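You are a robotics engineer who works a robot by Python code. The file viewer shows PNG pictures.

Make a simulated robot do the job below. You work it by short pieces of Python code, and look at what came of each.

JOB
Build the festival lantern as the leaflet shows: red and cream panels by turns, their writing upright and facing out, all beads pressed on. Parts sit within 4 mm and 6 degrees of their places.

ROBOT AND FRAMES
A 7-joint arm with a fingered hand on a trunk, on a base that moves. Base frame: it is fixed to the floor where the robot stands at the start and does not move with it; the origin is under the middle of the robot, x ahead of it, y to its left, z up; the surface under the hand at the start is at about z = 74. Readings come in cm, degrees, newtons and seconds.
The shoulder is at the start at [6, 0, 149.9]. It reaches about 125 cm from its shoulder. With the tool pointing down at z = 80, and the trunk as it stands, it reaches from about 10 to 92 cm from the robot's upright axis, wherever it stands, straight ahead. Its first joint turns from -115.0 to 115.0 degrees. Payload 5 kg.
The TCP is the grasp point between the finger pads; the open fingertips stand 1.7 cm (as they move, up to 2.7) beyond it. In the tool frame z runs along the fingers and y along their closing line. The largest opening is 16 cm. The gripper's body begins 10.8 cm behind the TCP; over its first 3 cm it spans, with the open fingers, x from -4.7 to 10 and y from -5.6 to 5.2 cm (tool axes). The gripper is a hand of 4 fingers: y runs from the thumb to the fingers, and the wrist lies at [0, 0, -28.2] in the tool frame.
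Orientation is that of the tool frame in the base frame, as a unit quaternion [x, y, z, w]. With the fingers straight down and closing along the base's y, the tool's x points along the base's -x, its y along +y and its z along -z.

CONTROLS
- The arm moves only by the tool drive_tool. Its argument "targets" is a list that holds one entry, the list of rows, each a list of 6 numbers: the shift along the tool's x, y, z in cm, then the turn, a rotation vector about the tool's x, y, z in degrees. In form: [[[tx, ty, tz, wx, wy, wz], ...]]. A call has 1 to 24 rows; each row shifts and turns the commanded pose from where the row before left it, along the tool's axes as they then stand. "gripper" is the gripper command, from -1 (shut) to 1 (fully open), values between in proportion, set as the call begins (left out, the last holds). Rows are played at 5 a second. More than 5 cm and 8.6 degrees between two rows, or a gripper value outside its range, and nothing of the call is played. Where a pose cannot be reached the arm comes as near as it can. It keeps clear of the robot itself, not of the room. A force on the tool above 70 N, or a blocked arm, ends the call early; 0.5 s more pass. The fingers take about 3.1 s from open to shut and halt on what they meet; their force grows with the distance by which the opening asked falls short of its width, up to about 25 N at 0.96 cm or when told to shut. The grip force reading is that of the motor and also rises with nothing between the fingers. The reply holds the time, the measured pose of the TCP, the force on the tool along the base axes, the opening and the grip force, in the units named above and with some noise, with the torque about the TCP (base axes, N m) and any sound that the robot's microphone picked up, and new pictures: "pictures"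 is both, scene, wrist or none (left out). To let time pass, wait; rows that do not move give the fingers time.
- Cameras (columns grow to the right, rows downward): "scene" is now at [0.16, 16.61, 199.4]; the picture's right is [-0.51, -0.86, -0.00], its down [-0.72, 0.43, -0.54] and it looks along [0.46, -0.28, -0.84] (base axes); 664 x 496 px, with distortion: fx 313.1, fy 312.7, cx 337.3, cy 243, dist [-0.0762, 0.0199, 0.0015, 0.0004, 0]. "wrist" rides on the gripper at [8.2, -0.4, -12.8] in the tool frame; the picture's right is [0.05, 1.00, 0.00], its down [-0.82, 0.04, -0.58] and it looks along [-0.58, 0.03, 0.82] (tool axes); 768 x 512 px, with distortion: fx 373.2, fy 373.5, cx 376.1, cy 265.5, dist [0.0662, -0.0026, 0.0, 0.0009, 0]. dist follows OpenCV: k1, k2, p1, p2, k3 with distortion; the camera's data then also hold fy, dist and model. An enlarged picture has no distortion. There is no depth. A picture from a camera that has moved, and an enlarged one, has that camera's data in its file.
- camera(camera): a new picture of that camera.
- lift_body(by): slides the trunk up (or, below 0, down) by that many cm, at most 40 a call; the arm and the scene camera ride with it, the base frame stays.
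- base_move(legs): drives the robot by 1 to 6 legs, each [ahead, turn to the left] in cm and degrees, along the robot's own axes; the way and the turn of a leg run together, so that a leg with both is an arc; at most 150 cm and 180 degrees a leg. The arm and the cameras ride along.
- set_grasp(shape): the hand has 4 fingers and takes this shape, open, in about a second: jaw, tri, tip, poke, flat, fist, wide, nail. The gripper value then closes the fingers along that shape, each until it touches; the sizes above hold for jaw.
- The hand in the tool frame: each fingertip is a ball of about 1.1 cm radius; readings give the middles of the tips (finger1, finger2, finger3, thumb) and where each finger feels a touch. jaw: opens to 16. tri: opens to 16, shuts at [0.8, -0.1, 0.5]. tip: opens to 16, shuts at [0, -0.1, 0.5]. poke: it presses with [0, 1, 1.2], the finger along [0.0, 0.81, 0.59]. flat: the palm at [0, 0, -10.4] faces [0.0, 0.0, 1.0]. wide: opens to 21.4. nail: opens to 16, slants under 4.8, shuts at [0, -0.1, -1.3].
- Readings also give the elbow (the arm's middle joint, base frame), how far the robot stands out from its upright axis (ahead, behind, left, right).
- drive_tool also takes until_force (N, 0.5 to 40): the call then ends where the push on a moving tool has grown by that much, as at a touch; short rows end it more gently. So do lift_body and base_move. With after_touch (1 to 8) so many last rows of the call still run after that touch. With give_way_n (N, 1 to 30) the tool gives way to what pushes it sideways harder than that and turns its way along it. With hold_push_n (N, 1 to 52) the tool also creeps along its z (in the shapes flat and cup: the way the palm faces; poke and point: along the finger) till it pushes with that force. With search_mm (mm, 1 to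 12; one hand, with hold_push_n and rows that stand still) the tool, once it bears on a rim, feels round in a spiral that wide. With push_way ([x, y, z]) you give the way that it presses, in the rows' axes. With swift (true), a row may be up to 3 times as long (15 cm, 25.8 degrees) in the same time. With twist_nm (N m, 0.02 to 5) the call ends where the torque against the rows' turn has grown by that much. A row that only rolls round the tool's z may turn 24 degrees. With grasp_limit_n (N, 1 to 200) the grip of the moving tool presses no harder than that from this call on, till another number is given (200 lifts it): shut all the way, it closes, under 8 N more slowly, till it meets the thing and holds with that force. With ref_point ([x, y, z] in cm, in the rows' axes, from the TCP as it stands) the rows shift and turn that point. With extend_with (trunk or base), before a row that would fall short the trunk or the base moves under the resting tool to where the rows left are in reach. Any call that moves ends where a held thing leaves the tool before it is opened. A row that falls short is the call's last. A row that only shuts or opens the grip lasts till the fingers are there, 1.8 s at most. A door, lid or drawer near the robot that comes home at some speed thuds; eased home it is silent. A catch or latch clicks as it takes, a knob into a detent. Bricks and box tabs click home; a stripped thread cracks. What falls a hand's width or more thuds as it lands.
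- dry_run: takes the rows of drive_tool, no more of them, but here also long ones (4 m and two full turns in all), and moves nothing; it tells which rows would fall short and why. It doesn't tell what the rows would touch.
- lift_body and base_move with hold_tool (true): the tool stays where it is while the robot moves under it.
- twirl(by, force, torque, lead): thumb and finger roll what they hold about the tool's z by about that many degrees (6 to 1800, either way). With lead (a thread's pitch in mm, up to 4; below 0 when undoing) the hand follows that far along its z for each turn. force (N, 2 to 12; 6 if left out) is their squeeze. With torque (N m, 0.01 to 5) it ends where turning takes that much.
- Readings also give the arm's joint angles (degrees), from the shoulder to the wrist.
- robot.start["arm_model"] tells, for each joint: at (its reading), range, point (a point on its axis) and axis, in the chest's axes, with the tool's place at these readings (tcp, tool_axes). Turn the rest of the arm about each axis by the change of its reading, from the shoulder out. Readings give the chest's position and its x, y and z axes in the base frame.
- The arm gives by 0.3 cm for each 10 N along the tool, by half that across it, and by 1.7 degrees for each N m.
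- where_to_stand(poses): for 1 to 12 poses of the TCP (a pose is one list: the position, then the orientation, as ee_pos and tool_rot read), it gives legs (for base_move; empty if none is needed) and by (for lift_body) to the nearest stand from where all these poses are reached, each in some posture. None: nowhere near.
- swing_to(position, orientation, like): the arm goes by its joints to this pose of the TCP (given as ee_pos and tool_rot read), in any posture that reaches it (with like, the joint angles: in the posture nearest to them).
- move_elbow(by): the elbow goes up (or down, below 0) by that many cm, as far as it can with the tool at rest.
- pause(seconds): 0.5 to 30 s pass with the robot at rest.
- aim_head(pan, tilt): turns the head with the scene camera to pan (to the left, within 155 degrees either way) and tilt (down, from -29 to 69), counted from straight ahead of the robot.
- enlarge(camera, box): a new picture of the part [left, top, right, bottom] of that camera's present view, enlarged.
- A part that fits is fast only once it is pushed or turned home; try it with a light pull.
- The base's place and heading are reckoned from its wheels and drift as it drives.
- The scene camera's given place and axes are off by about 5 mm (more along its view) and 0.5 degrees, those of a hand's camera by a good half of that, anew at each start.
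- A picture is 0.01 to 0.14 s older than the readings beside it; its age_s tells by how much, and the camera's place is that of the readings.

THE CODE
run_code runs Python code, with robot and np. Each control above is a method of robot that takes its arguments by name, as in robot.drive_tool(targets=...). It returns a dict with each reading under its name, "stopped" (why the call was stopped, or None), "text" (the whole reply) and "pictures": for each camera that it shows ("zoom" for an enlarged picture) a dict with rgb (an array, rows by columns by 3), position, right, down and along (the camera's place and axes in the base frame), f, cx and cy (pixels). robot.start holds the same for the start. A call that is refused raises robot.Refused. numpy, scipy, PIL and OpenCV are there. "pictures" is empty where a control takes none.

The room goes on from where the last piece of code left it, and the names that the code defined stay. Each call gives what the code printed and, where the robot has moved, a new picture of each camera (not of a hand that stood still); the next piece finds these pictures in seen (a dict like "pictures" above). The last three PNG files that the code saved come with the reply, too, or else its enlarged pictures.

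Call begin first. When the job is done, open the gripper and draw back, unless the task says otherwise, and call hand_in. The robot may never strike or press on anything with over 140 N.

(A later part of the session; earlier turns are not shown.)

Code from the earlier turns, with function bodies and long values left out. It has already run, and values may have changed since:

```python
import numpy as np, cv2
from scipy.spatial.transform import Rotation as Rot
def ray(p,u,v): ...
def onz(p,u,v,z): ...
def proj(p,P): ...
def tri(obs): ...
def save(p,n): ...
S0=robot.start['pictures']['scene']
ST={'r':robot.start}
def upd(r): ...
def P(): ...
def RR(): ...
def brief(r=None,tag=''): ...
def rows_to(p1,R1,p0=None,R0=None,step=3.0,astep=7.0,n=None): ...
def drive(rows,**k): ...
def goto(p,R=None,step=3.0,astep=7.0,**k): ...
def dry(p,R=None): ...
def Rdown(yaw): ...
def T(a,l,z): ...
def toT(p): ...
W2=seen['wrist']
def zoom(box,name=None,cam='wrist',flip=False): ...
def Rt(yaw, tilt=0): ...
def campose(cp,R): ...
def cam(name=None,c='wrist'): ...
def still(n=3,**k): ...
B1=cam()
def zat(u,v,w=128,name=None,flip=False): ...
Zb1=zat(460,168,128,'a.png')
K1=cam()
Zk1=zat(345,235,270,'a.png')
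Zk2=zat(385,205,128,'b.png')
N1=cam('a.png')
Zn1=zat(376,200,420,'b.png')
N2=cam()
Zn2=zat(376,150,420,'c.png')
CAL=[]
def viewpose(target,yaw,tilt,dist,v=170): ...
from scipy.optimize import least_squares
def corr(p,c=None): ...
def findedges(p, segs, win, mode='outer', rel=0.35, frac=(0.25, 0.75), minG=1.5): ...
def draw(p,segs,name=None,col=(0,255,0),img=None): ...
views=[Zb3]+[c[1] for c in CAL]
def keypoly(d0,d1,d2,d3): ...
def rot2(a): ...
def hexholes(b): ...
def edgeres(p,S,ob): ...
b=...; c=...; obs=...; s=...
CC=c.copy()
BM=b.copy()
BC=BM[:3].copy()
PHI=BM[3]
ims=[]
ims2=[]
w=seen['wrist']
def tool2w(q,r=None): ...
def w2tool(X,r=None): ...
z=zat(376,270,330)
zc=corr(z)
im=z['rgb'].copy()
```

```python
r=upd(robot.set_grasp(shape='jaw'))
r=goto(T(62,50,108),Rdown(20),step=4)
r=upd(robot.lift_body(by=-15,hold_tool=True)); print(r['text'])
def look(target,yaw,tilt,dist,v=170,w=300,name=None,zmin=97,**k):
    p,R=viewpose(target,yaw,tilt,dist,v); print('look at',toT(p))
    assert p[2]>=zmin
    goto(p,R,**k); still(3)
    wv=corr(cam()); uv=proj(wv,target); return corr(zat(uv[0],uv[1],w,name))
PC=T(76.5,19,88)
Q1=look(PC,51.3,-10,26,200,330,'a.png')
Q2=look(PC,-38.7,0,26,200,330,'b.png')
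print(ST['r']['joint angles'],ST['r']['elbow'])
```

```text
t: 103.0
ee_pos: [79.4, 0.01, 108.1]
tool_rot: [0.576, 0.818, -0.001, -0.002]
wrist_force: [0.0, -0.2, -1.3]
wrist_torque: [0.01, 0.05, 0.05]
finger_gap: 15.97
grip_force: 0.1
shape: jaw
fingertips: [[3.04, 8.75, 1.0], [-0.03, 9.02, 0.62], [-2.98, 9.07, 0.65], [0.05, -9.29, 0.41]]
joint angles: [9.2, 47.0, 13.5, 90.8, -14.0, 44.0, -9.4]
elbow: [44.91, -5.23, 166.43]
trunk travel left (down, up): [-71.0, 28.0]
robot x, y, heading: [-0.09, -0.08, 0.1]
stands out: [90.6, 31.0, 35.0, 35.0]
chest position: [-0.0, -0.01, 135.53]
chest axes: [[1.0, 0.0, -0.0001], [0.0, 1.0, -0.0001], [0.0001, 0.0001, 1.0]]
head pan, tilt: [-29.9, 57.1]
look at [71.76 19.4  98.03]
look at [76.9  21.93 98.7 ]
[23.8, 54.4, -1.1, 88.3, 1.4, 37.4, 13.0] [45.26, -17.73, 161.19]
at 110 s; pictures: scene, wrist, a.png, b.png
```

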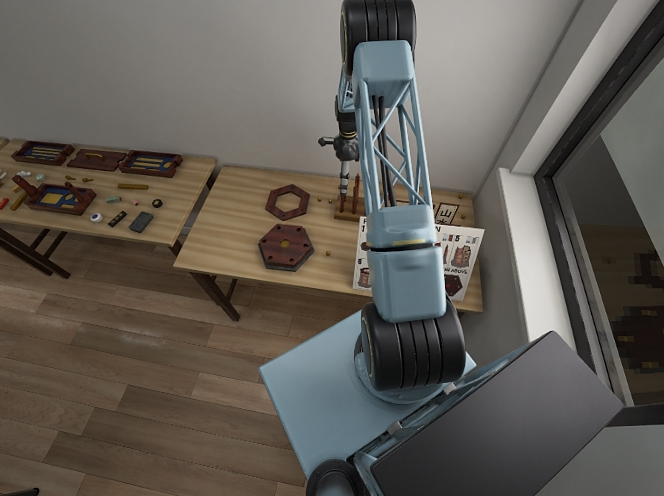

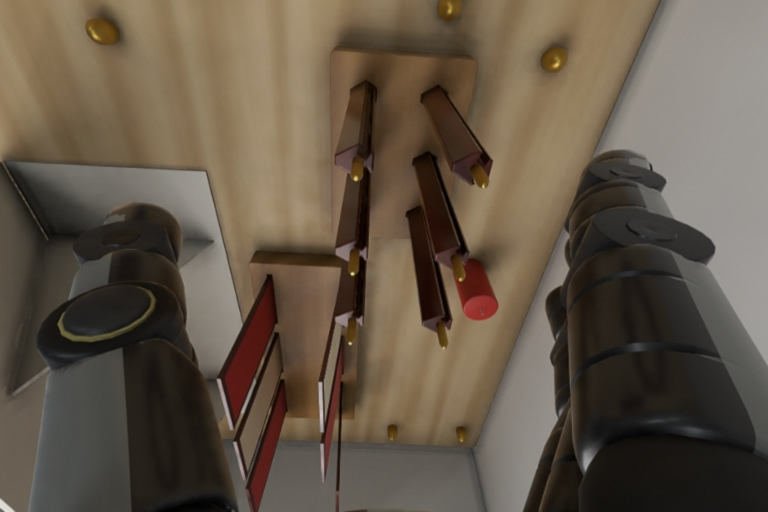

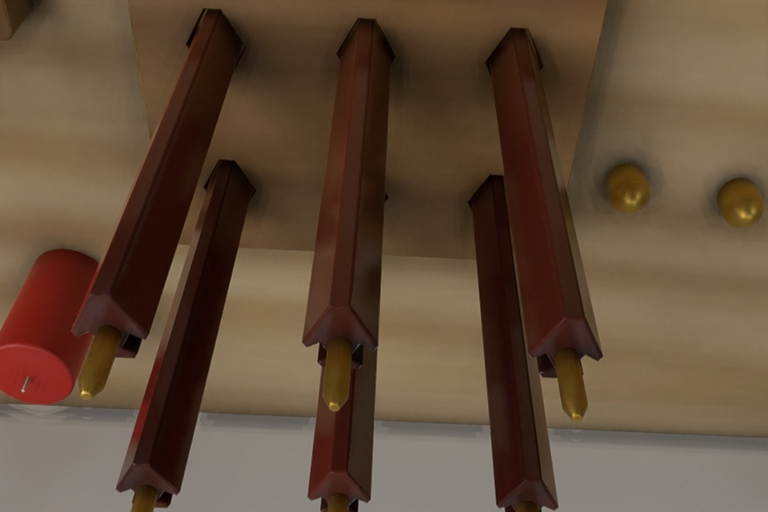

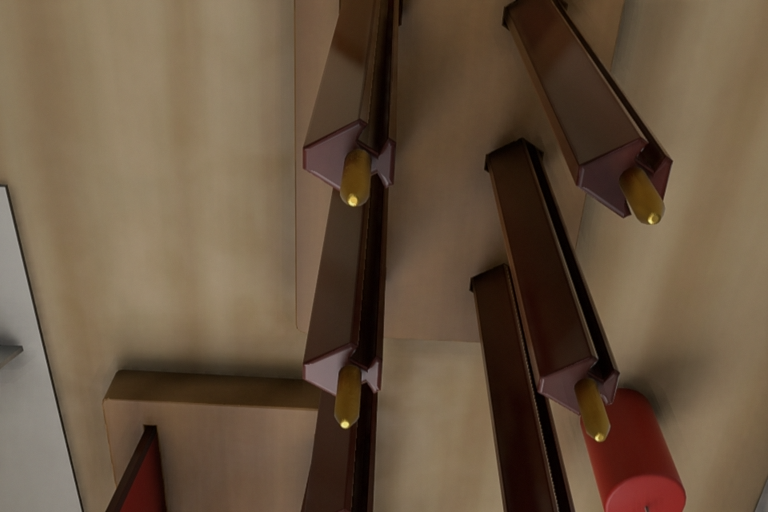

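```python
Q2w=corr(seen['wrist']); Zk1c=corr(Zk1)
def tt(n,obs):
    X,e=tri([(corr(p),u,v) for p,u,v in obs]); print(n,toT(X),e); return X
tt('pin FL',[(Zk1,621,240),(Q1,577,417),(Q2,353,201)])
tt('pin FM',[(Zk1,366,226),(Q1,334,407),(Q2,345,424)])
tt('pin FR',[(Zk1,113,208),(Q1,86,395),(Q2w,350.5,342)])
tt('pin BL',[(Zk1,593,485),(Q2,654,219)])
tt('pin BM',[(Zk1,361,471),(Q2,600,437)])
tt('pin BR',[(Zk1,126,459),(Q2w,444,346)])
tt('FL top outer',[(Zk1,614,168),(Q1,574,318),(Q2,305,160)])
tt('BM hole outer',[(Zk1,400,230),(Q2,486,162)])
tt('FL hole outer',[(Zk1,556,82),(Q1,518,28),(Q2w,350.5,93)])
tt('candle top',[(Q1,29,377),(Q2w,481,308),(N2,443.5,314),(K1,212,307)])
tt('leaf TL',[(W2,493,334),(S0,355.5,237.5)])
tt('leaf foot BL',[(Q2w,206,171),(N2,578,36)])
tt('leaf front L',[(Q2w,2,161),(W2,466,95)])
for uv in [(10,328)]:
    print('leaf TR',toT(onz(corr(W2),*uv,99.2)))
print('leaf top',toT(onz(corr(N1),0,110,99.2)),toT(onz(corr(N1),760,131,99.2)))
print('wall',[toT(onz(corr(N2),*uv,74)) for uv in [(200,338),(540,354)]])
tt('panel F-left corner',[(Zn1,572,322),(Zn2,632,92)])
tt('panel F-left corner2',[(Zn1,410,314),(Zn2,431,78)])
tt('panel B-left corner',[(Zn1,546,483),(Zn2,593,323)])
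tt('panel B-left corner2',[(Zn1,398,477),(Zn2,412,313)])
tt('panel rack corner',[(Zn1,540,240),(Q2,105,402)])
tt('bead',[(Q2w,102,31),(B1,112,153),(W2,528,203)])
```

```text
pin FL [75.74 23.49 94.94] [0.05, 0.04, 0.06]
pin FM [75.65 17.94 94.94] [0.07, 0.07, 0.04]
pin FR [75.55 12.43 94.87] [0.1, 0.05, 0.07]
pin BL [81.81 23.35 94.87] [0.05, 0.05]
pin BM [81.7  17.79 94.84] [0.07, 0.07]
pin BR [81.64 12.19 94.7 ] [0.04, 0.04]
FL top outer [74.59 23.5  92.82] [0.07, 0.04, 0.07]
BM hole outer [80.48 17.71 76.38] [0.04, 0.04]
FL hole outer [74.49 23.5  76.8 ] [0.09, 0.06, 0.06]
candle top [89.09  3.29 80.83] [0.09, 0.07, 0.13, 0.24]
leaf TL [57.38 15.7  98.4 ] [0.37, 0.37]
leaf foot BL [59.78 14.94 74.5 ] [0.02, 0.02]
leaf front L [40.68 14.52 74.24] [0.03, 0.03]
leaf TR [ 57.47 -29.07  99.2 ]
leaf top [ 56.12 -25.61  99.2 ] [55.66 15.3  99.2 ]
wall [array([ 97.75, -28.68,  74.  ]), array([98.6 , 19.37, 74.  ])]
panel F-left corner [64.42  3.41 91.  ] [0.04, 0.04]
panel F-left corner2 [64.31 -4.13 90.98] [0.02, 0.02]
panel B-left corner [72.99  3.26 90.93] [0.03, 0.03]
panel B-left corner2 [72.91 -4.31 90.91] [0.03, 0.03]
panel rack corner [63.12  4.95 76.53] [0.09, 0.09]
bead [54.45 26.17 74.91] [0.15, 0.26, 0.21]
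at 110 s; pictures: none, as the robot has not moved
```

```python
r=goto(P()+[0,0,6])
r=goto(T(84,8,105),Rdown(51.3))
r=goto(T(88,3.3,100),Rdown(51.3)); r=still(1,gripper=-0.2); still(3)
Ls=[]
for i in range(10):
    r=upd(robot.pause(seconds=0.5)) if i%2 else still(1)
    Ls.append(np.r_[toT(P()),np.degrees((RR()*Rdown(51.3).inv()).as_rotvec()),r['wrist_force']])
Ls=np.array(Ls); print(Ls); print(Ls.std(0)); print(r['joint angles'])
CA=T(89.09,3.29,80.8)
w=corr(cam()); uv=proj(w,CA-[0,0,3]); Zc1=corr(zat(uv[0],uv[1],150,'a.png'))
```

```text
[[88.11  3.24 99.99 -0.22  0.08 -0.09 -0.1   0.3   0.4 ]
 [88.11  3.24 99.99 -0.22  0.08 -0.09  0.6   0.1  -0.7 ]
 [88.11  3.24 99.99 -0.22  0.08 -0.09  0.2   0.1   0.4 ]
 [88.11  3.24 99.99 -0.22  0.08 -0.09 -0.2   0.2  -0.7 ]
 [88.11  3.24 99.99 -0.22  0.08 -0.09 -0.1   0.    0.7 ]
 [88.11  3.24 99.99 -0.22  0.08 -0.09 -0.7   0.5   0.4 ]
 [88.11  3.24 99.99 -0.22  0.08 -0.09  0.6  -0.1   0.6 ]
 [88.11  3.24 99.99 -0.22  0.08 -0.09 -0.2  -0.2   0.3 ]
 [88.11  3.24 99.99 -0.22  0.08 -0.09  0.5  -0.2   0.9 ]
 [88.11  3.24 99.99 -0.22  0.08 -0.09  0.    0.4  -0.6 ]]
[0.   0.   0.   0.   0.   0.   0.4  0.23 0.57]
[50.0, 63.2, 20.1, 70.2, -23.6, 50.5, -76.4]
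at 122 s; pictures: scene, wrist, a.png
```

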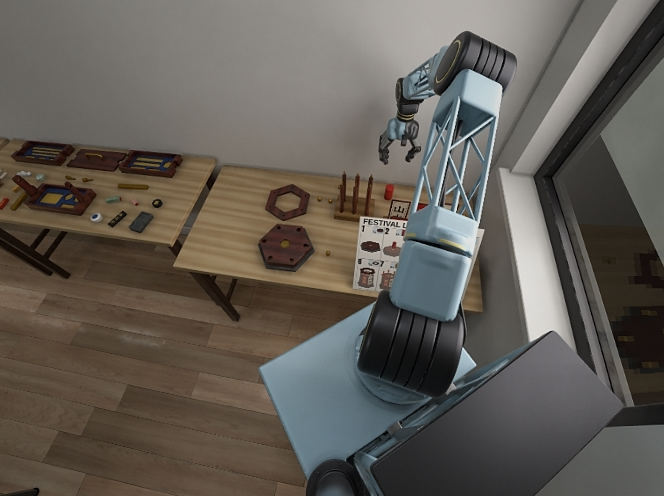

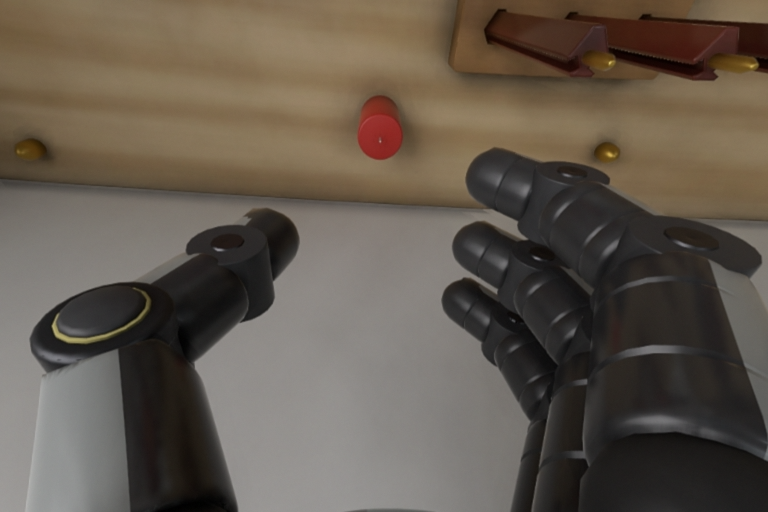

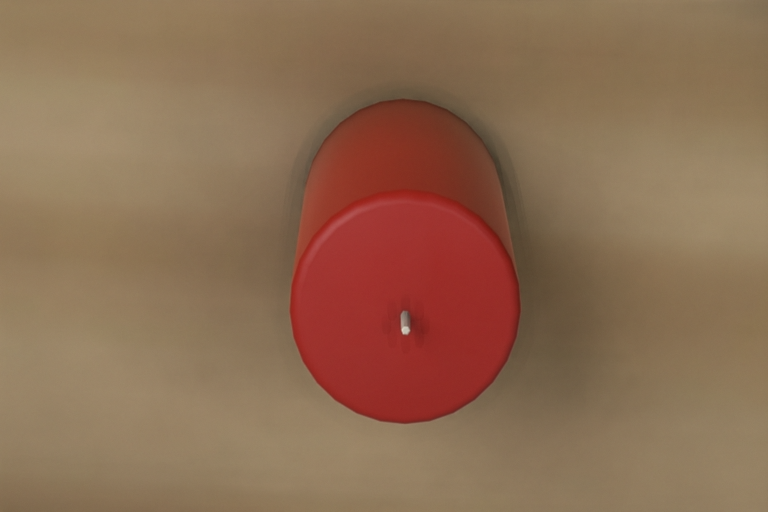

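```python
X=tt('candle top',[(Q1,29,377),(Q2w,481,308),(N2,443.5,314),(K1,212,307),(Zc1,405,313)])
for z_ in [80.5,80.8]:
    e=[onz(Zc1,*uv,z_) for uv in [(290,307),(521,307),(405,190),(405,423)]]; print(toT(np.mean(e,0)),np.linalg.norm(e[0]-e[1]),np.linalg.norm(e[2]-e[3]))
print(toT(onz(Zc1,403,99,74.05)))
# commanded-pose tracking
CMD={'p':P(),'R':RR()}
def resync(): CMD['p']=P(); CMD['R']=RR()
def drive(rows,gain=0.25,**k):
    r=None
    for i in range(0,len(rows),24):
        part=rows[i:i+24]
        r=upd(robot.drive_tool(targets=[part],**k))
        for w_ in part:
            CMD['p']=CMD['p']+CMD['R'].apply(w_[:3]); CMD['R']=CMD['R']*Rot.from_rotvec(np.radians(w_[3:]))
        ep=P()-CMD['p']; er=(RR()*CMD['R'].inv()).as_rotvec()
        CMD['err']=np.r_[toT(ep),np.degrees(er)]
        if r['stopped'] or 'out of reach' in r['text'] or k.get('hold_push_n') or k.get('give_way_n') or np.linalg.norm(ep)>0.8:
            print('STOPPED/RESYNC:',r['stopped'],CMD['err'], [l for l in r['text'].split('\n') if 'reach' in l]); resync()
            if r['stopped'] or 'out of reach' in r['text']: break
        elif np.abs(np.array(part)).max()>0 and np.linalg.norm(r['wrist_force'])<2.5:
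            CMD['p']=CMD['p']+gain*ep; CMD['R']=Rot.from_rotvec(gain*er)*CMD['R']
        snd=[l for l in r['text'].split('\n') if 'sound' in l or 'heard' in l or 'microphone' in l]
        if snd: print('SOUND',snd)
    return r
def goto(p,R=None,step=3.0,astep=7.0,settle=2,**k):
    rows=rows_to(p,R,p0=CMD['p'],R0=CMD['R'],step=step,astep=astep)
    return drive(rows+[[0]*6]*settle,**k)
def rel(d,dR=None,step=2.0,settle=2,**k):
    k.setdefault('gain',0.0)
    return goto(CMD['p']+np.array(d,float),None if dR is None else dR*CMD['R'],step=step,settle=settle,**k)
def grip(cm): return float(np.clip(cm/8.0-1,-1,1))
still(3,gripper=grip(5.8))
for z_ in [96,92,88]:
    r=goto(T(89.1,3.35,z_),Rdown(51.3),until_force=6); print(CMD['err'],r['wrist_force'],r['finger_gap'])
```

```text
candle top [89.06  3.37 80.92] [0.07, 0.06, 0.13, 0.28, 0.21]
[89.19  3.59 80.5 ] 3.8230514077620548 3.810818799327106
[89.1   3.58 80.8 ] 3.7874729413570387 3.7753541732558693
[87.24  3.5  74.05]
[-0.09 -0.03 -0.03  0.29 -0.22 -0.09] [-0.3, 0.5, -0.5] 5.78
[ 0.02  0.15 -0.1   0.29 -0.22 -0.09] [-0.2, -0.1, 0.8] 5.78
[-0.12  0.13 -0.19 -0.11  0.04 -0.09] [-1.3, 0.7, -0.2] 5.78
at 130 s; pictures: scene, wrist
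```

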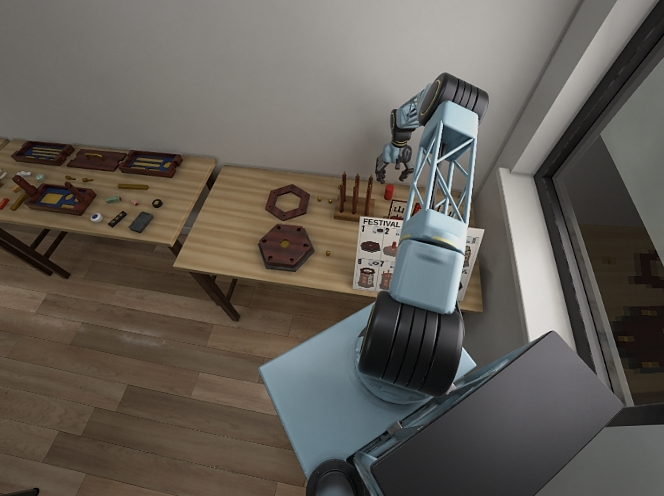

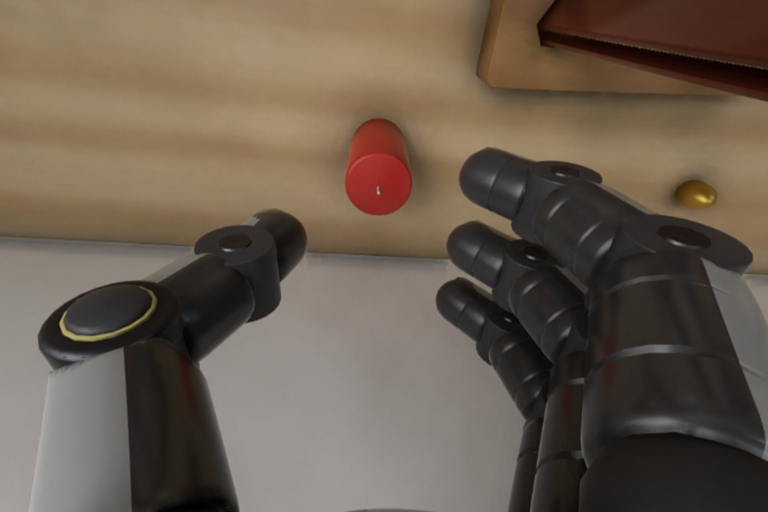

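```python
pp=[];rr=[]
for w,z,r_ in CAL:
    R_=Rot.from_quat(r_['tool_rot']); pp.append(w2tool(w['position'],r_))
    rr.append(R_.inv()*Rot.from_matrix(np.stack([w['right'],w['down'],w['along']],1)))
pp=np.array(pp); print(pp.mean(0),pp.std(0))
Rm=Rot.concatenate(rr).mean(); print(np.round(Rm.as_matrix().T,4).tolist(), np.degrees([(Rm.inv()*x).as_rotvec() for x in rr]).std(0))
CT_p=pp.mean(0)+Rm.apply(CC[:3]); CT_R=Rm*Rot.from_rotvec(np.radians(CC[3:])); print(CT_p)
def intool(p):
    q=dict(p); q['position']=CT_p; q['right'],q['down'],q['along']=CT_R.as_matrix().T; q['corr']=True; return q
def incmd(p):
    q=dict(p); q['position']=CMD['p']+CMD['R'].apply(CT_p); q['right'],q['down'],q['along']=(CMD['R']*CT_R).as_matrix().T; q['corr']=True; return q
w=corr(cam()); uv=proj(w,CA); Zc2=corr(zat(uv[0],uv[1]-10,150,'a.png'))
def circ(c,rad,n=24,d=None):
    a=np.arange(n+1)*2*np.pi/n; q=np.c_[c[0]+rad*np.cos(a),c[1]+rad*np.sin(a),np.full(n+1,c[2])]
    return np.stack([q[:-1],q[1:]],1)
im=draw(Zc2,circ(T(89.1,3.45,80.85),1.88)); draw(Zc2,circ(T(89.1,3.45,74.05),1.88),'a.png',img=im);
```

```text
[  8.14  -0.47 -12.73] [0.1  0.11 0.1 ]
[[0.0521, 0.9986, -0.0], [-0.8155, 0.0426, -0.5772], [-0.5764, 0.0301, 0.8166]] [0.07 0.07 0.08]
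[  8.35  -0.42 -12.67]
at 130 s; pictures: a.png
```

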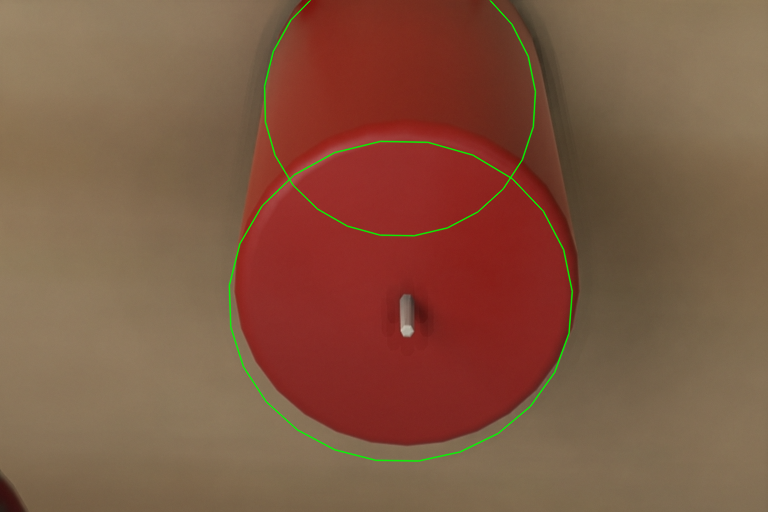

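```python
TS=[]
def tcp_from_cam(w):
    M=Rot.from_matrix(np.stack([w['right'],w['down'],w['along']],1)); R_=M*Rm.inv()
    return np.array(w['position'])-R_.apply(CAM0),R_
CAM0=np.array([8.17,-0.43,-12.77])
def check():
    w=cam(); p_,R_=tcp_from_cam(w); TS.append(w2tool(w['position']))
    print('cmd',toT(CMD['p']),'read',toT(P()),'cam',toT(p_),'rot err cam',np.degrees((R_*CMD['R'].inv()).as_rotvec()),'F',ST['r']['wrist_force'],'gap',ST['r']['finger_gap'],ST['r']['grip_force'])
    return w
check()
r=goto(T(89.12,3.55,83),Rdown(51.3),until_force=5); check()
r=goto(T(89.12,3.55,79.6),Rdown(51.3),until_force=5); check()
r=still(1,gripper=-1,grasp_limit_n=12); r=still(5); print(r['text']); check()
r=rel([0,0,3],step=1); check(); print(r['text'])
```

```text
cmd [89.07  3.38 87.95] read [88.98  3.48 87.81] cam [88.83  3.41 87.73] rot err cam [-0.04  0.07 -0.11] F [-1.3, 0.7, -0.2] gap 5.78 0.1
cmd [89.09  3.52 83.  ] read [89.    3.44 82.99] cam [89.06  3.59 82.97] rot err cam [-0.01  0.04 -0.03] F [-0.5, -1.0, -0.2] gap 5.78 0.1
cmd [89.14  3.61 79.59] read [89.21  3.79 79.55] cam [89.02  3.77 79.46] rot err cam [-0.02  0.11 -0.09] F [-0.5, -0.8, -0.4] gap 5.78 0.0
t: 137.7
ee_pos: [71.99, -52.85, 79.58]
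tool_rot: [0.332, 0.943, -0.001, 0.0]
wrist_force: [-0.8, -0.1, 0.9]
mean force: [-0.26, -0.28, 0.19]
wrist_torque: [0.01, 0.01, -0.01]
finger_gap: 1.86
grip_force: 11.6
shape: jaw
fingertips: [[3.04, -0.01, 0.43], [-0.02, 3.0, 0.69], [-2.98, 0.32, 0.38], [-0.07, -2.6, 0.31]]
touch: [-, [-0.01, 2.29, 0.58], -, [0.0, -1.54, 0.36]]
joint angles: [46.7, 82.7, 17.2, 55.7, -24.7, 44.7, -77.6]
elbow: [41.29, -35.47, 137.66]
joints allow a turn about the tool's z of: [290.0, -110.0]
trunk travel left (down, up): [-71.0, 28.0]
robot x, y, heading: [-0.09, -0.08, 0.1]
stands out: [79.1, 31.0, 35.0, 60.1]
chest position: [0.04, -0.09, 135.55]
chest axes: [[1.0, 0.0, -0.0001], [0.0, 1.0, 0.0002], [0.0001, -0.0002, 1.0]]
head pan, tilt: [-29.9, 57.1]
cmd [89.14  3.61 79.59] read [89.23  3.77 79.58] cam [89.03  3.74 79.49] rot err cam [-0.03  0.09 -0.1 ] F [-0.8, -0.1, 0.9] gap 1.86 11.6
cmd [89.14  3.61 82.59] read [89.29  3.72 82.43] cam [89.06  3.68 82.54] rot err cam [-0.03  0.03 -0.05] F [0.5, -0.2, -1.0] gap 1.84 12.3
t: 138.8
ee_pos: [72.01, -52.93, 82.43]
tool_rot: [0.332, 0.943, 0.0, -0.001]
wrist_force: [0.5, -0.2, -1.0]
mean force: [-0.26, 0.06, -0.79]
wrist_torque: [-0.02, -0.01, -0.01]
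finger_gap: 1.84
grip_force: 12.3
shape: jaw
fingertips: [[2.92, -0.12, 0.45], [0.05, 2.88, 0.75], [-2.98, 0.32, 0.38], [-0.07, -2.6, 0.31]]
touch: [-, [0.0, 2.11, 0.58], -, [0.07, -1.55, 0.42]]
joint angles: [47.0, 79.6, 17.3, 58.3, -24.4, 45.3, -77.4]
elbow: [41.01, -35.34, 140.62]
joints allow a turn about the tool's z of: [290.0, -110.0]
trunk travel left (down, up): [-71.0, 28.0]
robot x, y, heading: [-0.09, -0.08, 0.1]
stands out: [79.0, 31.0, 35.0, 60.2]
chest position: [0.05, -0.09, 135.55]
chest axes: [[1.0, 0.0, -0.0001], [0.0, 1.0, 0.0002], [0.0001, -0.0002, 1.0]]
head pan, tilt: [-29.9, 57.1]
at 139 s; pictures: scene, wrist
```

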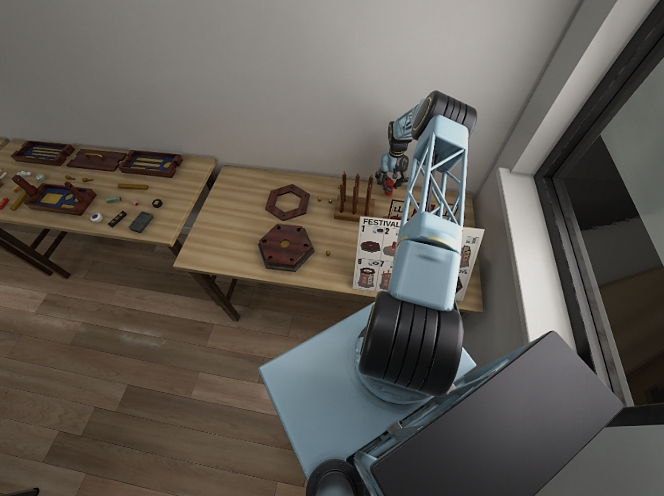

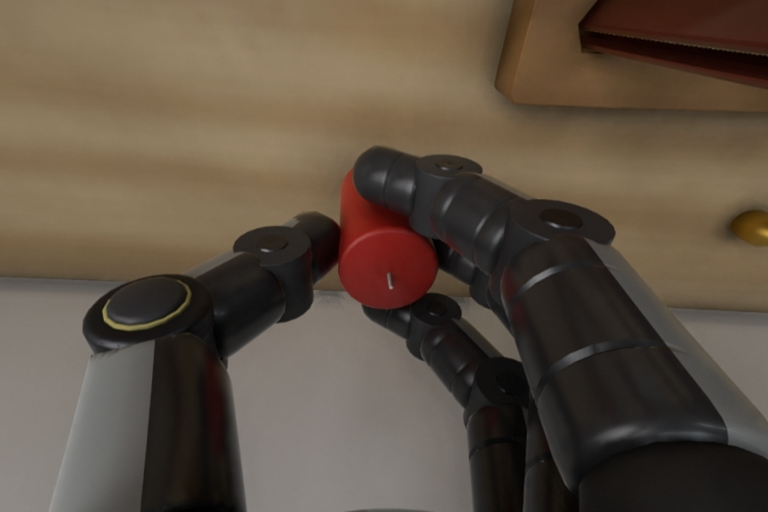

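```python
r=goto(T(88.5,3.6,106),Rdown(51.3))
r=goto(T(75,40,106),Rdown(51.3))
r=goto(BC+[0,0,12],Rdown(51.3),settle=4); w=check()
Zh=zat(388,225,220)
q=intool(Zh)
im=draw(q,circ([0,0.33,-0.95],1.88)); draw(q,circ([0,0.33,5.55],1.88),img=im); draw(incmd(Zh),hexholes(BM),'a.png',img=im,col=(0,200,255));
```

```text
cmd [54.51 43.77 90.14] read [54.51 43.82 90.12] cam [54.51 43.85 90.12] rot err cam [ 0.18 -0.16  0.3 ] F [0.4, -0.4, -0.8] gap 1.47 12.0
at 147 s; pictures: scene, wrist, a.png
```

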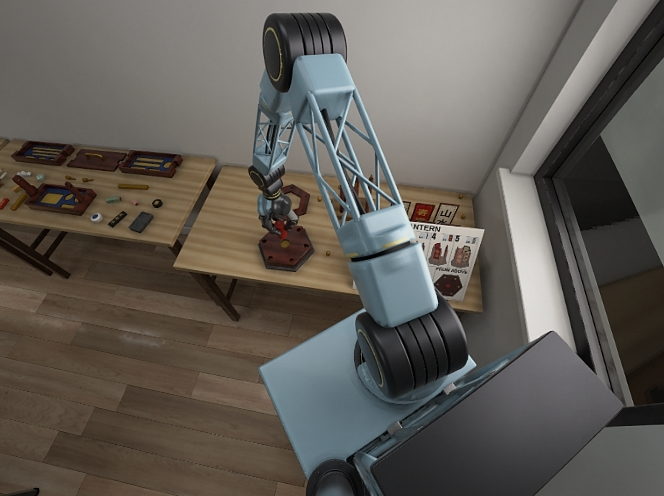

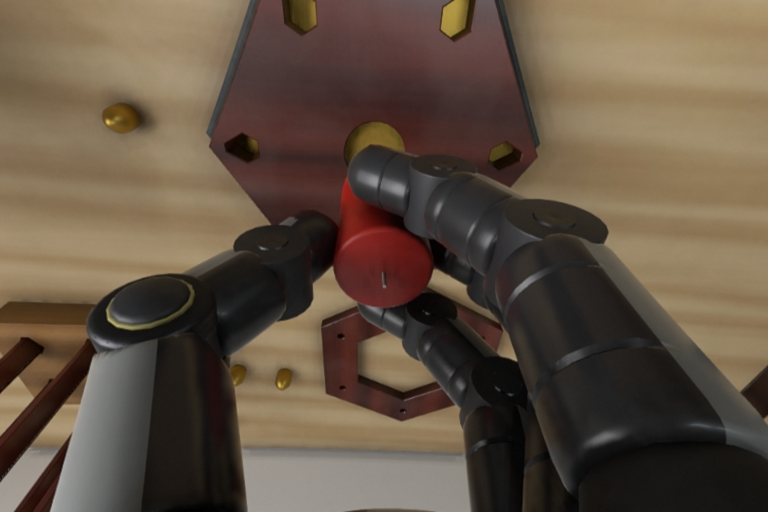

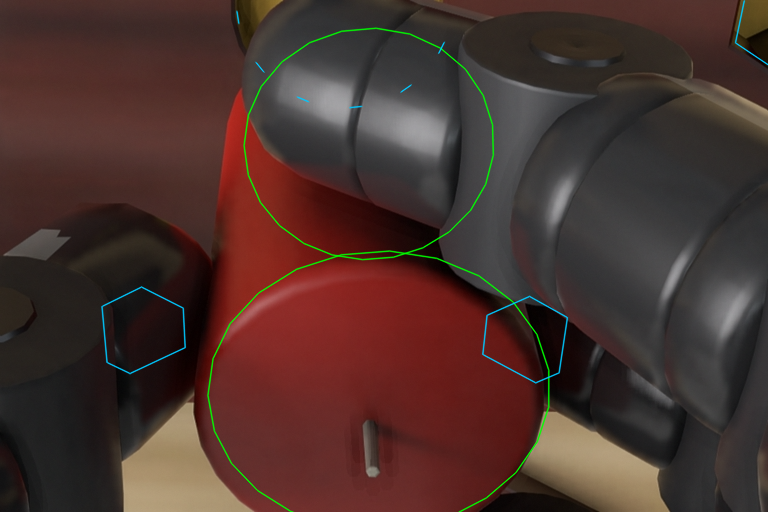

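```python
Zh=zat(385,240,240); q=intool(Zh); print(ST['r']['fingertips'],ST['r'].get('touch'))
def cyl(x,rad=1.9,h=6.5,n=36):
    R_=Rot.from_rotvec(np.radians([x[3],x[4],0]))
    top=circ([0,0,0],rad,n)[:,::-1]; bot=circ([0,0,h],rad,n)[:,::-1]
    sil=[]
    cl=R_.inv().apply(CT_p-x[:3]); d=np.hypot(*cl[:2]); a0=np.arctan2(cl[1],cl[0]); da=np.arccos(rad/d)
    for a in (a0-da,a0+da):
        for k in range(6): sil.append([[rad*np.cos(a),rad*np.sin(a),h*k/6],[rad*np.cos(a),rad*np.sin(a),h*(k+1)/6]])
    S=np.concatenate([top,bot,sil]); return R_.apply(S.reshape(-1,3)).reshape(-1,2,3)+x[:3]
x=np.array([-0.1,0.17,-0.95,0,0.])
use=list(range(8,29))+[72,73,75,76,77]
for win in [14,8,4]:
    ob=[o for o in findedges(q,cyl(x),win,'max') if o[0] in use]
    s=least_squares(lambda x:np.r_[edgeres(q,cyl(x),ob),x[4]/1.0,(x[2]+0.95)/0.2],x,loss='soft_l1'); x=s.x; print(x,np.median(np.abs(s.fun)))
im=draw(q,cyl(x))
for o in ob: cv2.circle(im,(int(o[1][0]),int(o[1][1])),2,(255,255,0),-1)
save(im,'a.png')
```

```text
[[3.0, -0.18, 0.41], [0.0, 2.77, 0.67], [-2.98, 0.25, 0.42], [0.05, -2.63, 0.52]] [None, [0.07, 1.93, 0.67], None, [-0.01, -1.66, 0.51]]
[ 0.06  0.22 -1.21  1.41 -2.1 ] 0.5623567081759966
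[ 0.06  0.22 -1.21  1.38 -2.01] 0.5271449406180864
[ 0.07  0.22 -1.22  1.4  -2.26] 0.5226016559793036
at 147 s; pictures: a.png
```

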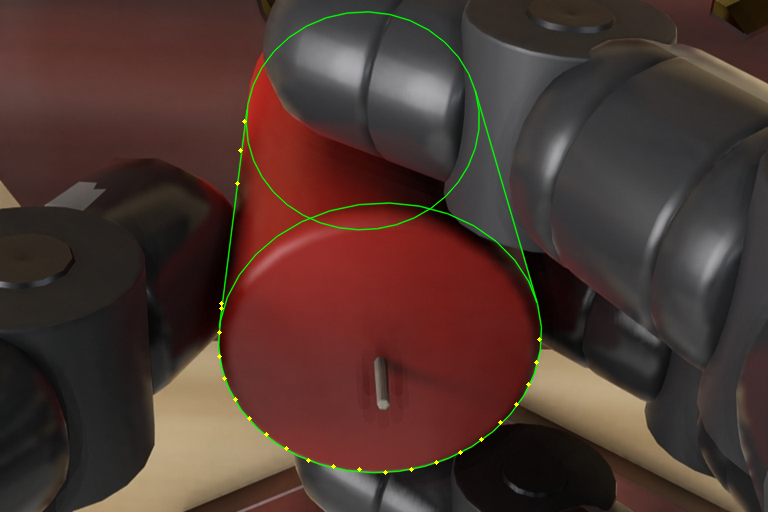

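```python
R=Rdown(51.3)
tgt=BC-R.apply([0,0.06,0])
r=goto([tgt[0],tgt[1],84.4],R,settle=3); w=check()
Zh=zat(376,200,330); draw(corr(Zh),hexholes(BM),'a.png')
r=rel([0,0,-2.2],step=0.12,settle=0,until_force=3); print(r['text']); w=check()
```

```text
cmd [54.51 43.75 84.39] read [54.54 43.9  84.37] cam [54.36 43.88 84.34] rot err cam [-0.11  0.    0.27] F [-0.3, -0.7, -0.7] gap 1.47 11.8
STOPPED/RESYNC: stopped in row 15: the force on the tool changed by as much as was asked; the commanded pose now lies on the row's line, as far along as the tool got [ 0.12  0.01  0.84 -0.08 -0.06  0.12] []
t: 151.6
ee_pos: [70.0, -0.01, 83.03]
tool_rot: [0.33, 0.944, -0.001, 0.001]
wrist_force: [0.5, -1.2, 0.7]
wrist_torque: [-0.03, 0.03, -0.03]
finger_gap: 1.47
grip_force: 12.1
shape: jaw
fingertips: [[3.0, -0.18, 0.41], [0.0, 2.77, 0.67], [-2.98, 0.25, 0.42], [0.05, -2.63, 0.52]]
touch: [-, [-0.06, 1.97, 0.61], -, [-0.05, -1.7, 0.44]]
joint angles: [6.8, 63.8, 8.7, 100.0, -26.4, 18.2, -29.3]
elbow: [52.47, -4.77, 153.6]
joints allow a turn about the tool's z of: [280.0, -170.0]
trunk travel left (down, up): [-71.1, 27.9]
robot x, y, heading: [-0.09, -0.08, 0.1]
stands out: [76.9, 31.0, 35.0, 35.0]
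chest position: [0.03, 0.04, 135.49]
chest axes: [[1.0, 0.0, -0.0001], [0.0, 1.0, 0.0], [0.0001, 0.0, 1.0]]
head pan, tilt: [-29.9, 57.1]
stopped in row 15: the force on the tool changed by as much as was asked; the commanded pose now lies on the row's line, as far along as the tool got
cmd [54.64 43.76 83.03] read [54.64 43.76 83.03] cam [54.44 43.79 83.  ] rot err cam [-0.06  0.08  0.12] F [0.5, -1.2, 0.7] gap 1.47 12.1
at 152 s; pictures: scene, wrist, a.png
```

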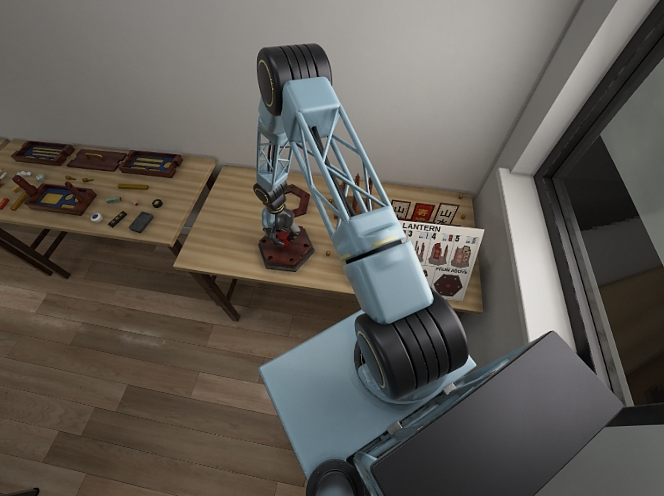

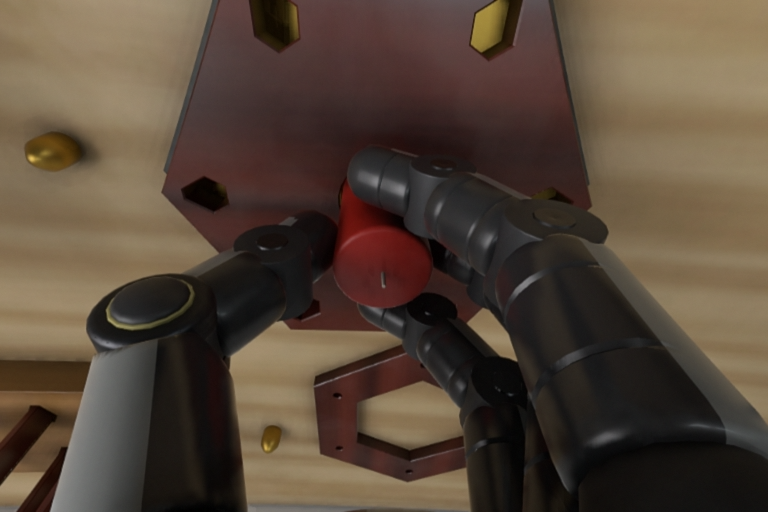

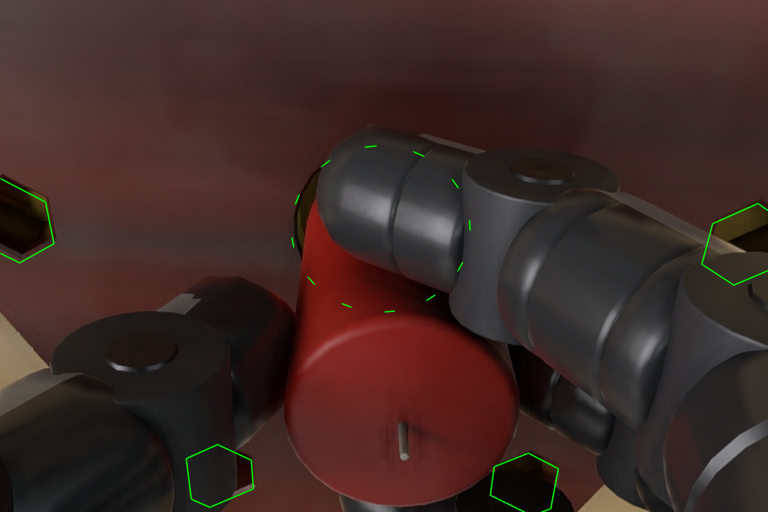

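```python
def resync(w=None):
    w=w or cam(); p_,R_=tcp_from_cam(w)
    CMD['p']=0.5*(P()+p_); CMD['R']=R_
resync()
r=rel([0,0,-0.5],step=0.08,settle=0,until_force=6); r=still(3); print(r['mean force']); check()
r=rel([0,0,0.05]); r=still(1,gripper=grip(6)); still(3); check()
r=rel([0,0,8],step=2); 
p,R=viewpose(BC+[0,0,3],51.3,-15,24,200); print(toT(p)); goto(p,R,settle=3)
w=corr(cam()); uv=proj(w,BC+[0,0,3]); Zh=corr(zat(uv[0],uv[1],200))
im=draw(Zh,circ(BC+[0,0,6.0],1.9)); draw(Zh,hexholes(BM),'a.png',img=im);
```

```text
STOPPED/RESYNC: stopped in row 7: the force on the tool changed by as much as was asked; the commanded pose now lies on the row's line, as far along as the tool got [-0.06 -0.01  0.44  0.06 -0.08 -0.12] []
[0.49, -0.57, 1.44]
cmd [54.5  43.78 82.91] read [54.52 43.65 82.93] cam [54.47 43.83 82.91] rot err cam [ 0.02  0.03 -0.03] F [0.6, -1.5, 1.0] gap 1.47 12.2
cmd [54.5  43.78 82.96] read [54.5  43.65 82.88] cam [54.45 43.83 82.88] rot err cam [-0.    0.07 -0.01] F [0.5, 0.9, -0.1] gap 6.06 0.0
[50.2  44.16 89.19]
at 161 s; pictures: scene, wrist, a.png
```

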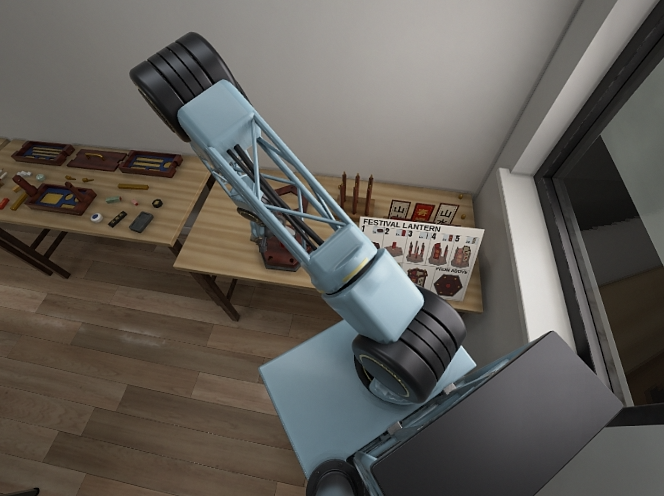

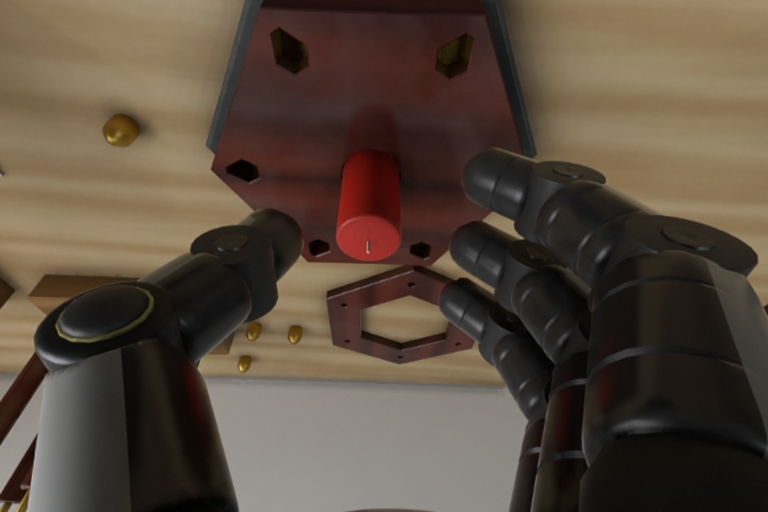

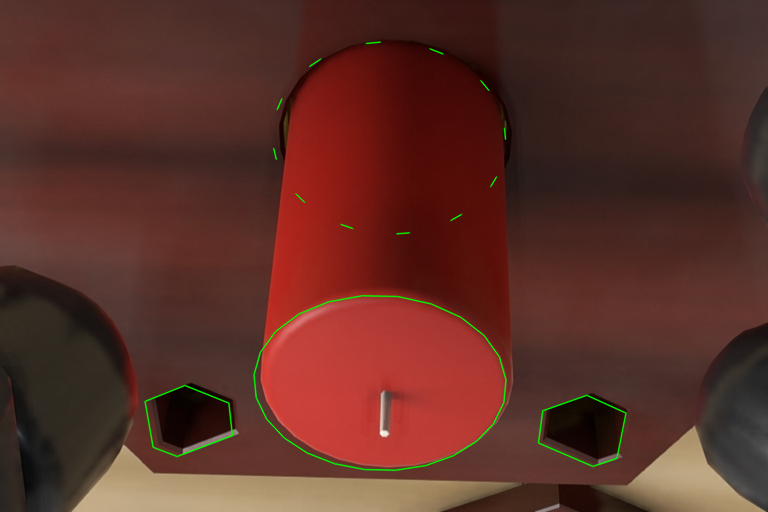

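```python
r=goto(T(62,42,105),Rdown(20.2))
r=upd(robot.set_grasp(shape='tip')); still(1,gripper=grip(3.2)); still(3); print(ST['r']['fingertips'],ST['r']['finger_gap'])
PINS=dict(FL=T(75.74,23.49,92.8),FM=T(75.65,17.94,92.8),FR=T(75.55,12.43,92.8),BL=T(81.81,23.35,92.8),BM=T(81.7,17.79,92.8),BR=T(81.62,12.25,92.8))
RPOST=Rdown(20.2)
r=goto(PINS['BL']+[0,0,5.5],RPOST,settle=3); w=check()
PP=dict(d0=1.15,d1=0.75,d2=0.75,d3=0.75,L=18.0)
def postsegs(p0,Rp,campos,zr=(0,None),nz=18,top=True,bot=True,pp=None):
    pp=pp or PP
    V=keypoly(pp['d0'],pp['d1'],pp['d2'],pp['d3']); Lp=pp['L']
    # vertex j lies between faces j and j+1 (normals 180,240,300,0,60,120)
    ns=np.radians([180,240,300,0,60,120]); N=np.c_[np.cos(ns),np.sin(ns)]
    ds=np.array([pp['d3'],pp['d2'],pp['d1'],pp['d0'],pp['d1'],pp['d2']])
    cl=Rp.inv().apply(np.array(campos)-p0); fr=(N@cl[:2]-ds)>0
    S=[];K=[]
    z1=zr[1] if zr[1] is not None else Lp
    zs=np.linspace(zr[0],z1,nz+1)
    for j in range(6):
        f1,f2=fr[j],fr[(j+1)%6]
        if f1 or f2:
            for k in range(nz):
                S.append([[*V[j],-zs[k]],[*V[j],-zs[k+1]]]); K.append(('sil' if f1!=f2 else 'crease',j,zs[k]))
    for j in range(6):
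        a,b_=V[j-1],V[j]
        if top and j in (0,2,3,4): S.append([[*a,0],[*b_,0]]); K.append(('top',j,0))
        if bot and fr[j]: S.append([[*a,-Lp],[*b_,-Lp]]); K.append(('bot',j,Lp))
    S=np.array(S); return Rp.apply(S.reshape(-1,3)).reshape(-1,2,3)+p0,K
wc=corr(w); uv=proj(wc,PINS['BL']-[0,0,4]); Zp=corr(zat(uv[0],uv[1],230))
im=None
for k in PINS:
    S,K=postsegs(PINS[k],Rot.from_euler('z',140.2,degrees=True),Zp['position'],zr=(0,16.3),bot=False)
    im=draw(Zp,S,img=im)
save(im,'a.png'); save(Zp,'b.png')
```

```text
[[3.05, 12.32, -1.47], [0.02, 2.75, 0.67], [-3.03, 12.17, -1.2], [0.05, -2.9, 0.4]] 3.15
cmd [81.8  23.24 98.27] read [81.75 22.9  98.18] cam [81.69 23.01 98.15] rot err cam [ 0.03  0.1  -0.06] F [0.4, 0.1, 0.4] gap 3.15 0.0
at 171 s; pictures: scene, wrist, a.png, b.png
```

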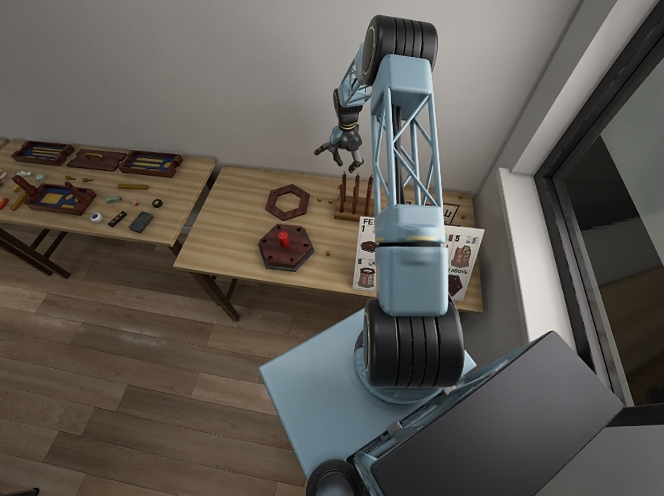

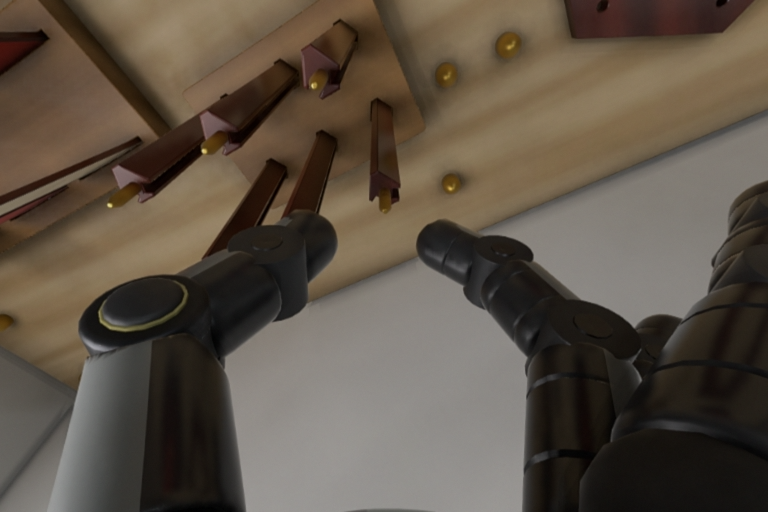

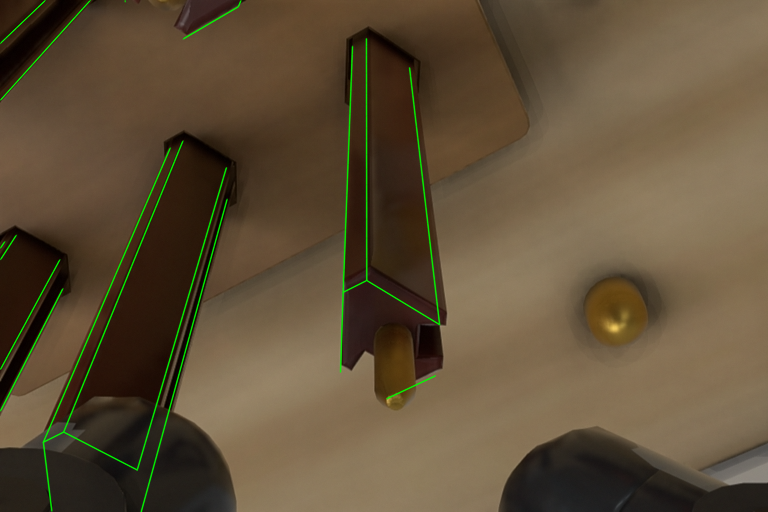

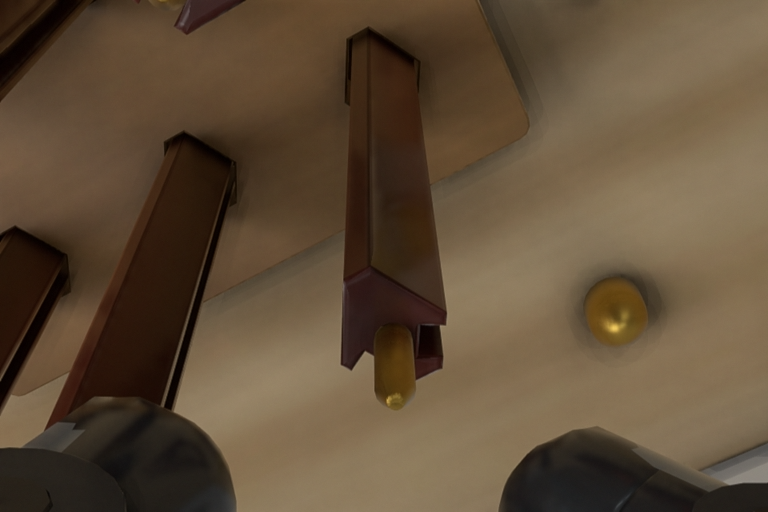

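```python
uv=proj(wc,PINS['BL']); Zt=corr(zat(uv[0],uv[1],128,'a.png'))
def rectify(p,c,z,yaw,half=2.0,res=150):
    n=int(2*half*res); g=(np.arange(n)+0.5)/res-half
    U,V=np.meshgrid(g,-g); M=rot2(yaw)
    X=np.stack([c[0]+M[0,0]*U+M[0,1]*V,c[1]+M[1,0]*U+M[1,1]*V,np.full_like(U,z)],-1)
    uv=proj(p,X.reshape(-1,3)).reshape(n,n,2).astype(np.float32)
    return cv2.remap(p['rgb'],uv[...,0],uv[...,1],cv2.INTER_CUBIC)
def gam(im,g=0.6): return (255*(im/255.)**g).astype(np.uint8)
def polyov(im,poly,half,res,col=(0,255,0),off=(0,0)):
    q=np.array([[(x+off[0]+half)*res,(half-y-off[1])*res] for x,y in poly]); cv2.polylines(im,[np.round(q*16).astype(np.int32)],True,col,1,cv2.LINE_AA,4); return im
o=[]
for p,k in [(Zt,'BL'),(corr(Zk2),'FL'),(Q2,'FL')]:
    im=gam(rectify(p,PINS[k],92.8,140.2)); polyov(im,keypoly(1.2,.8,.8,.8),2,150); o.append(im)
save(np.concatenate(o,1),'b.png')
im=gam(rectify(corr(Zb1),BC+8.5*np.r_[rot2(PHI)[:,0],0],78.14,PHI)); polyov(im,keypoly(1.2,.8,.8,.8),2,150,off=(0.1,0)); save(im,'c.png')
```

```text
at 171 s; pictures: a.png, b.png, c.png
```

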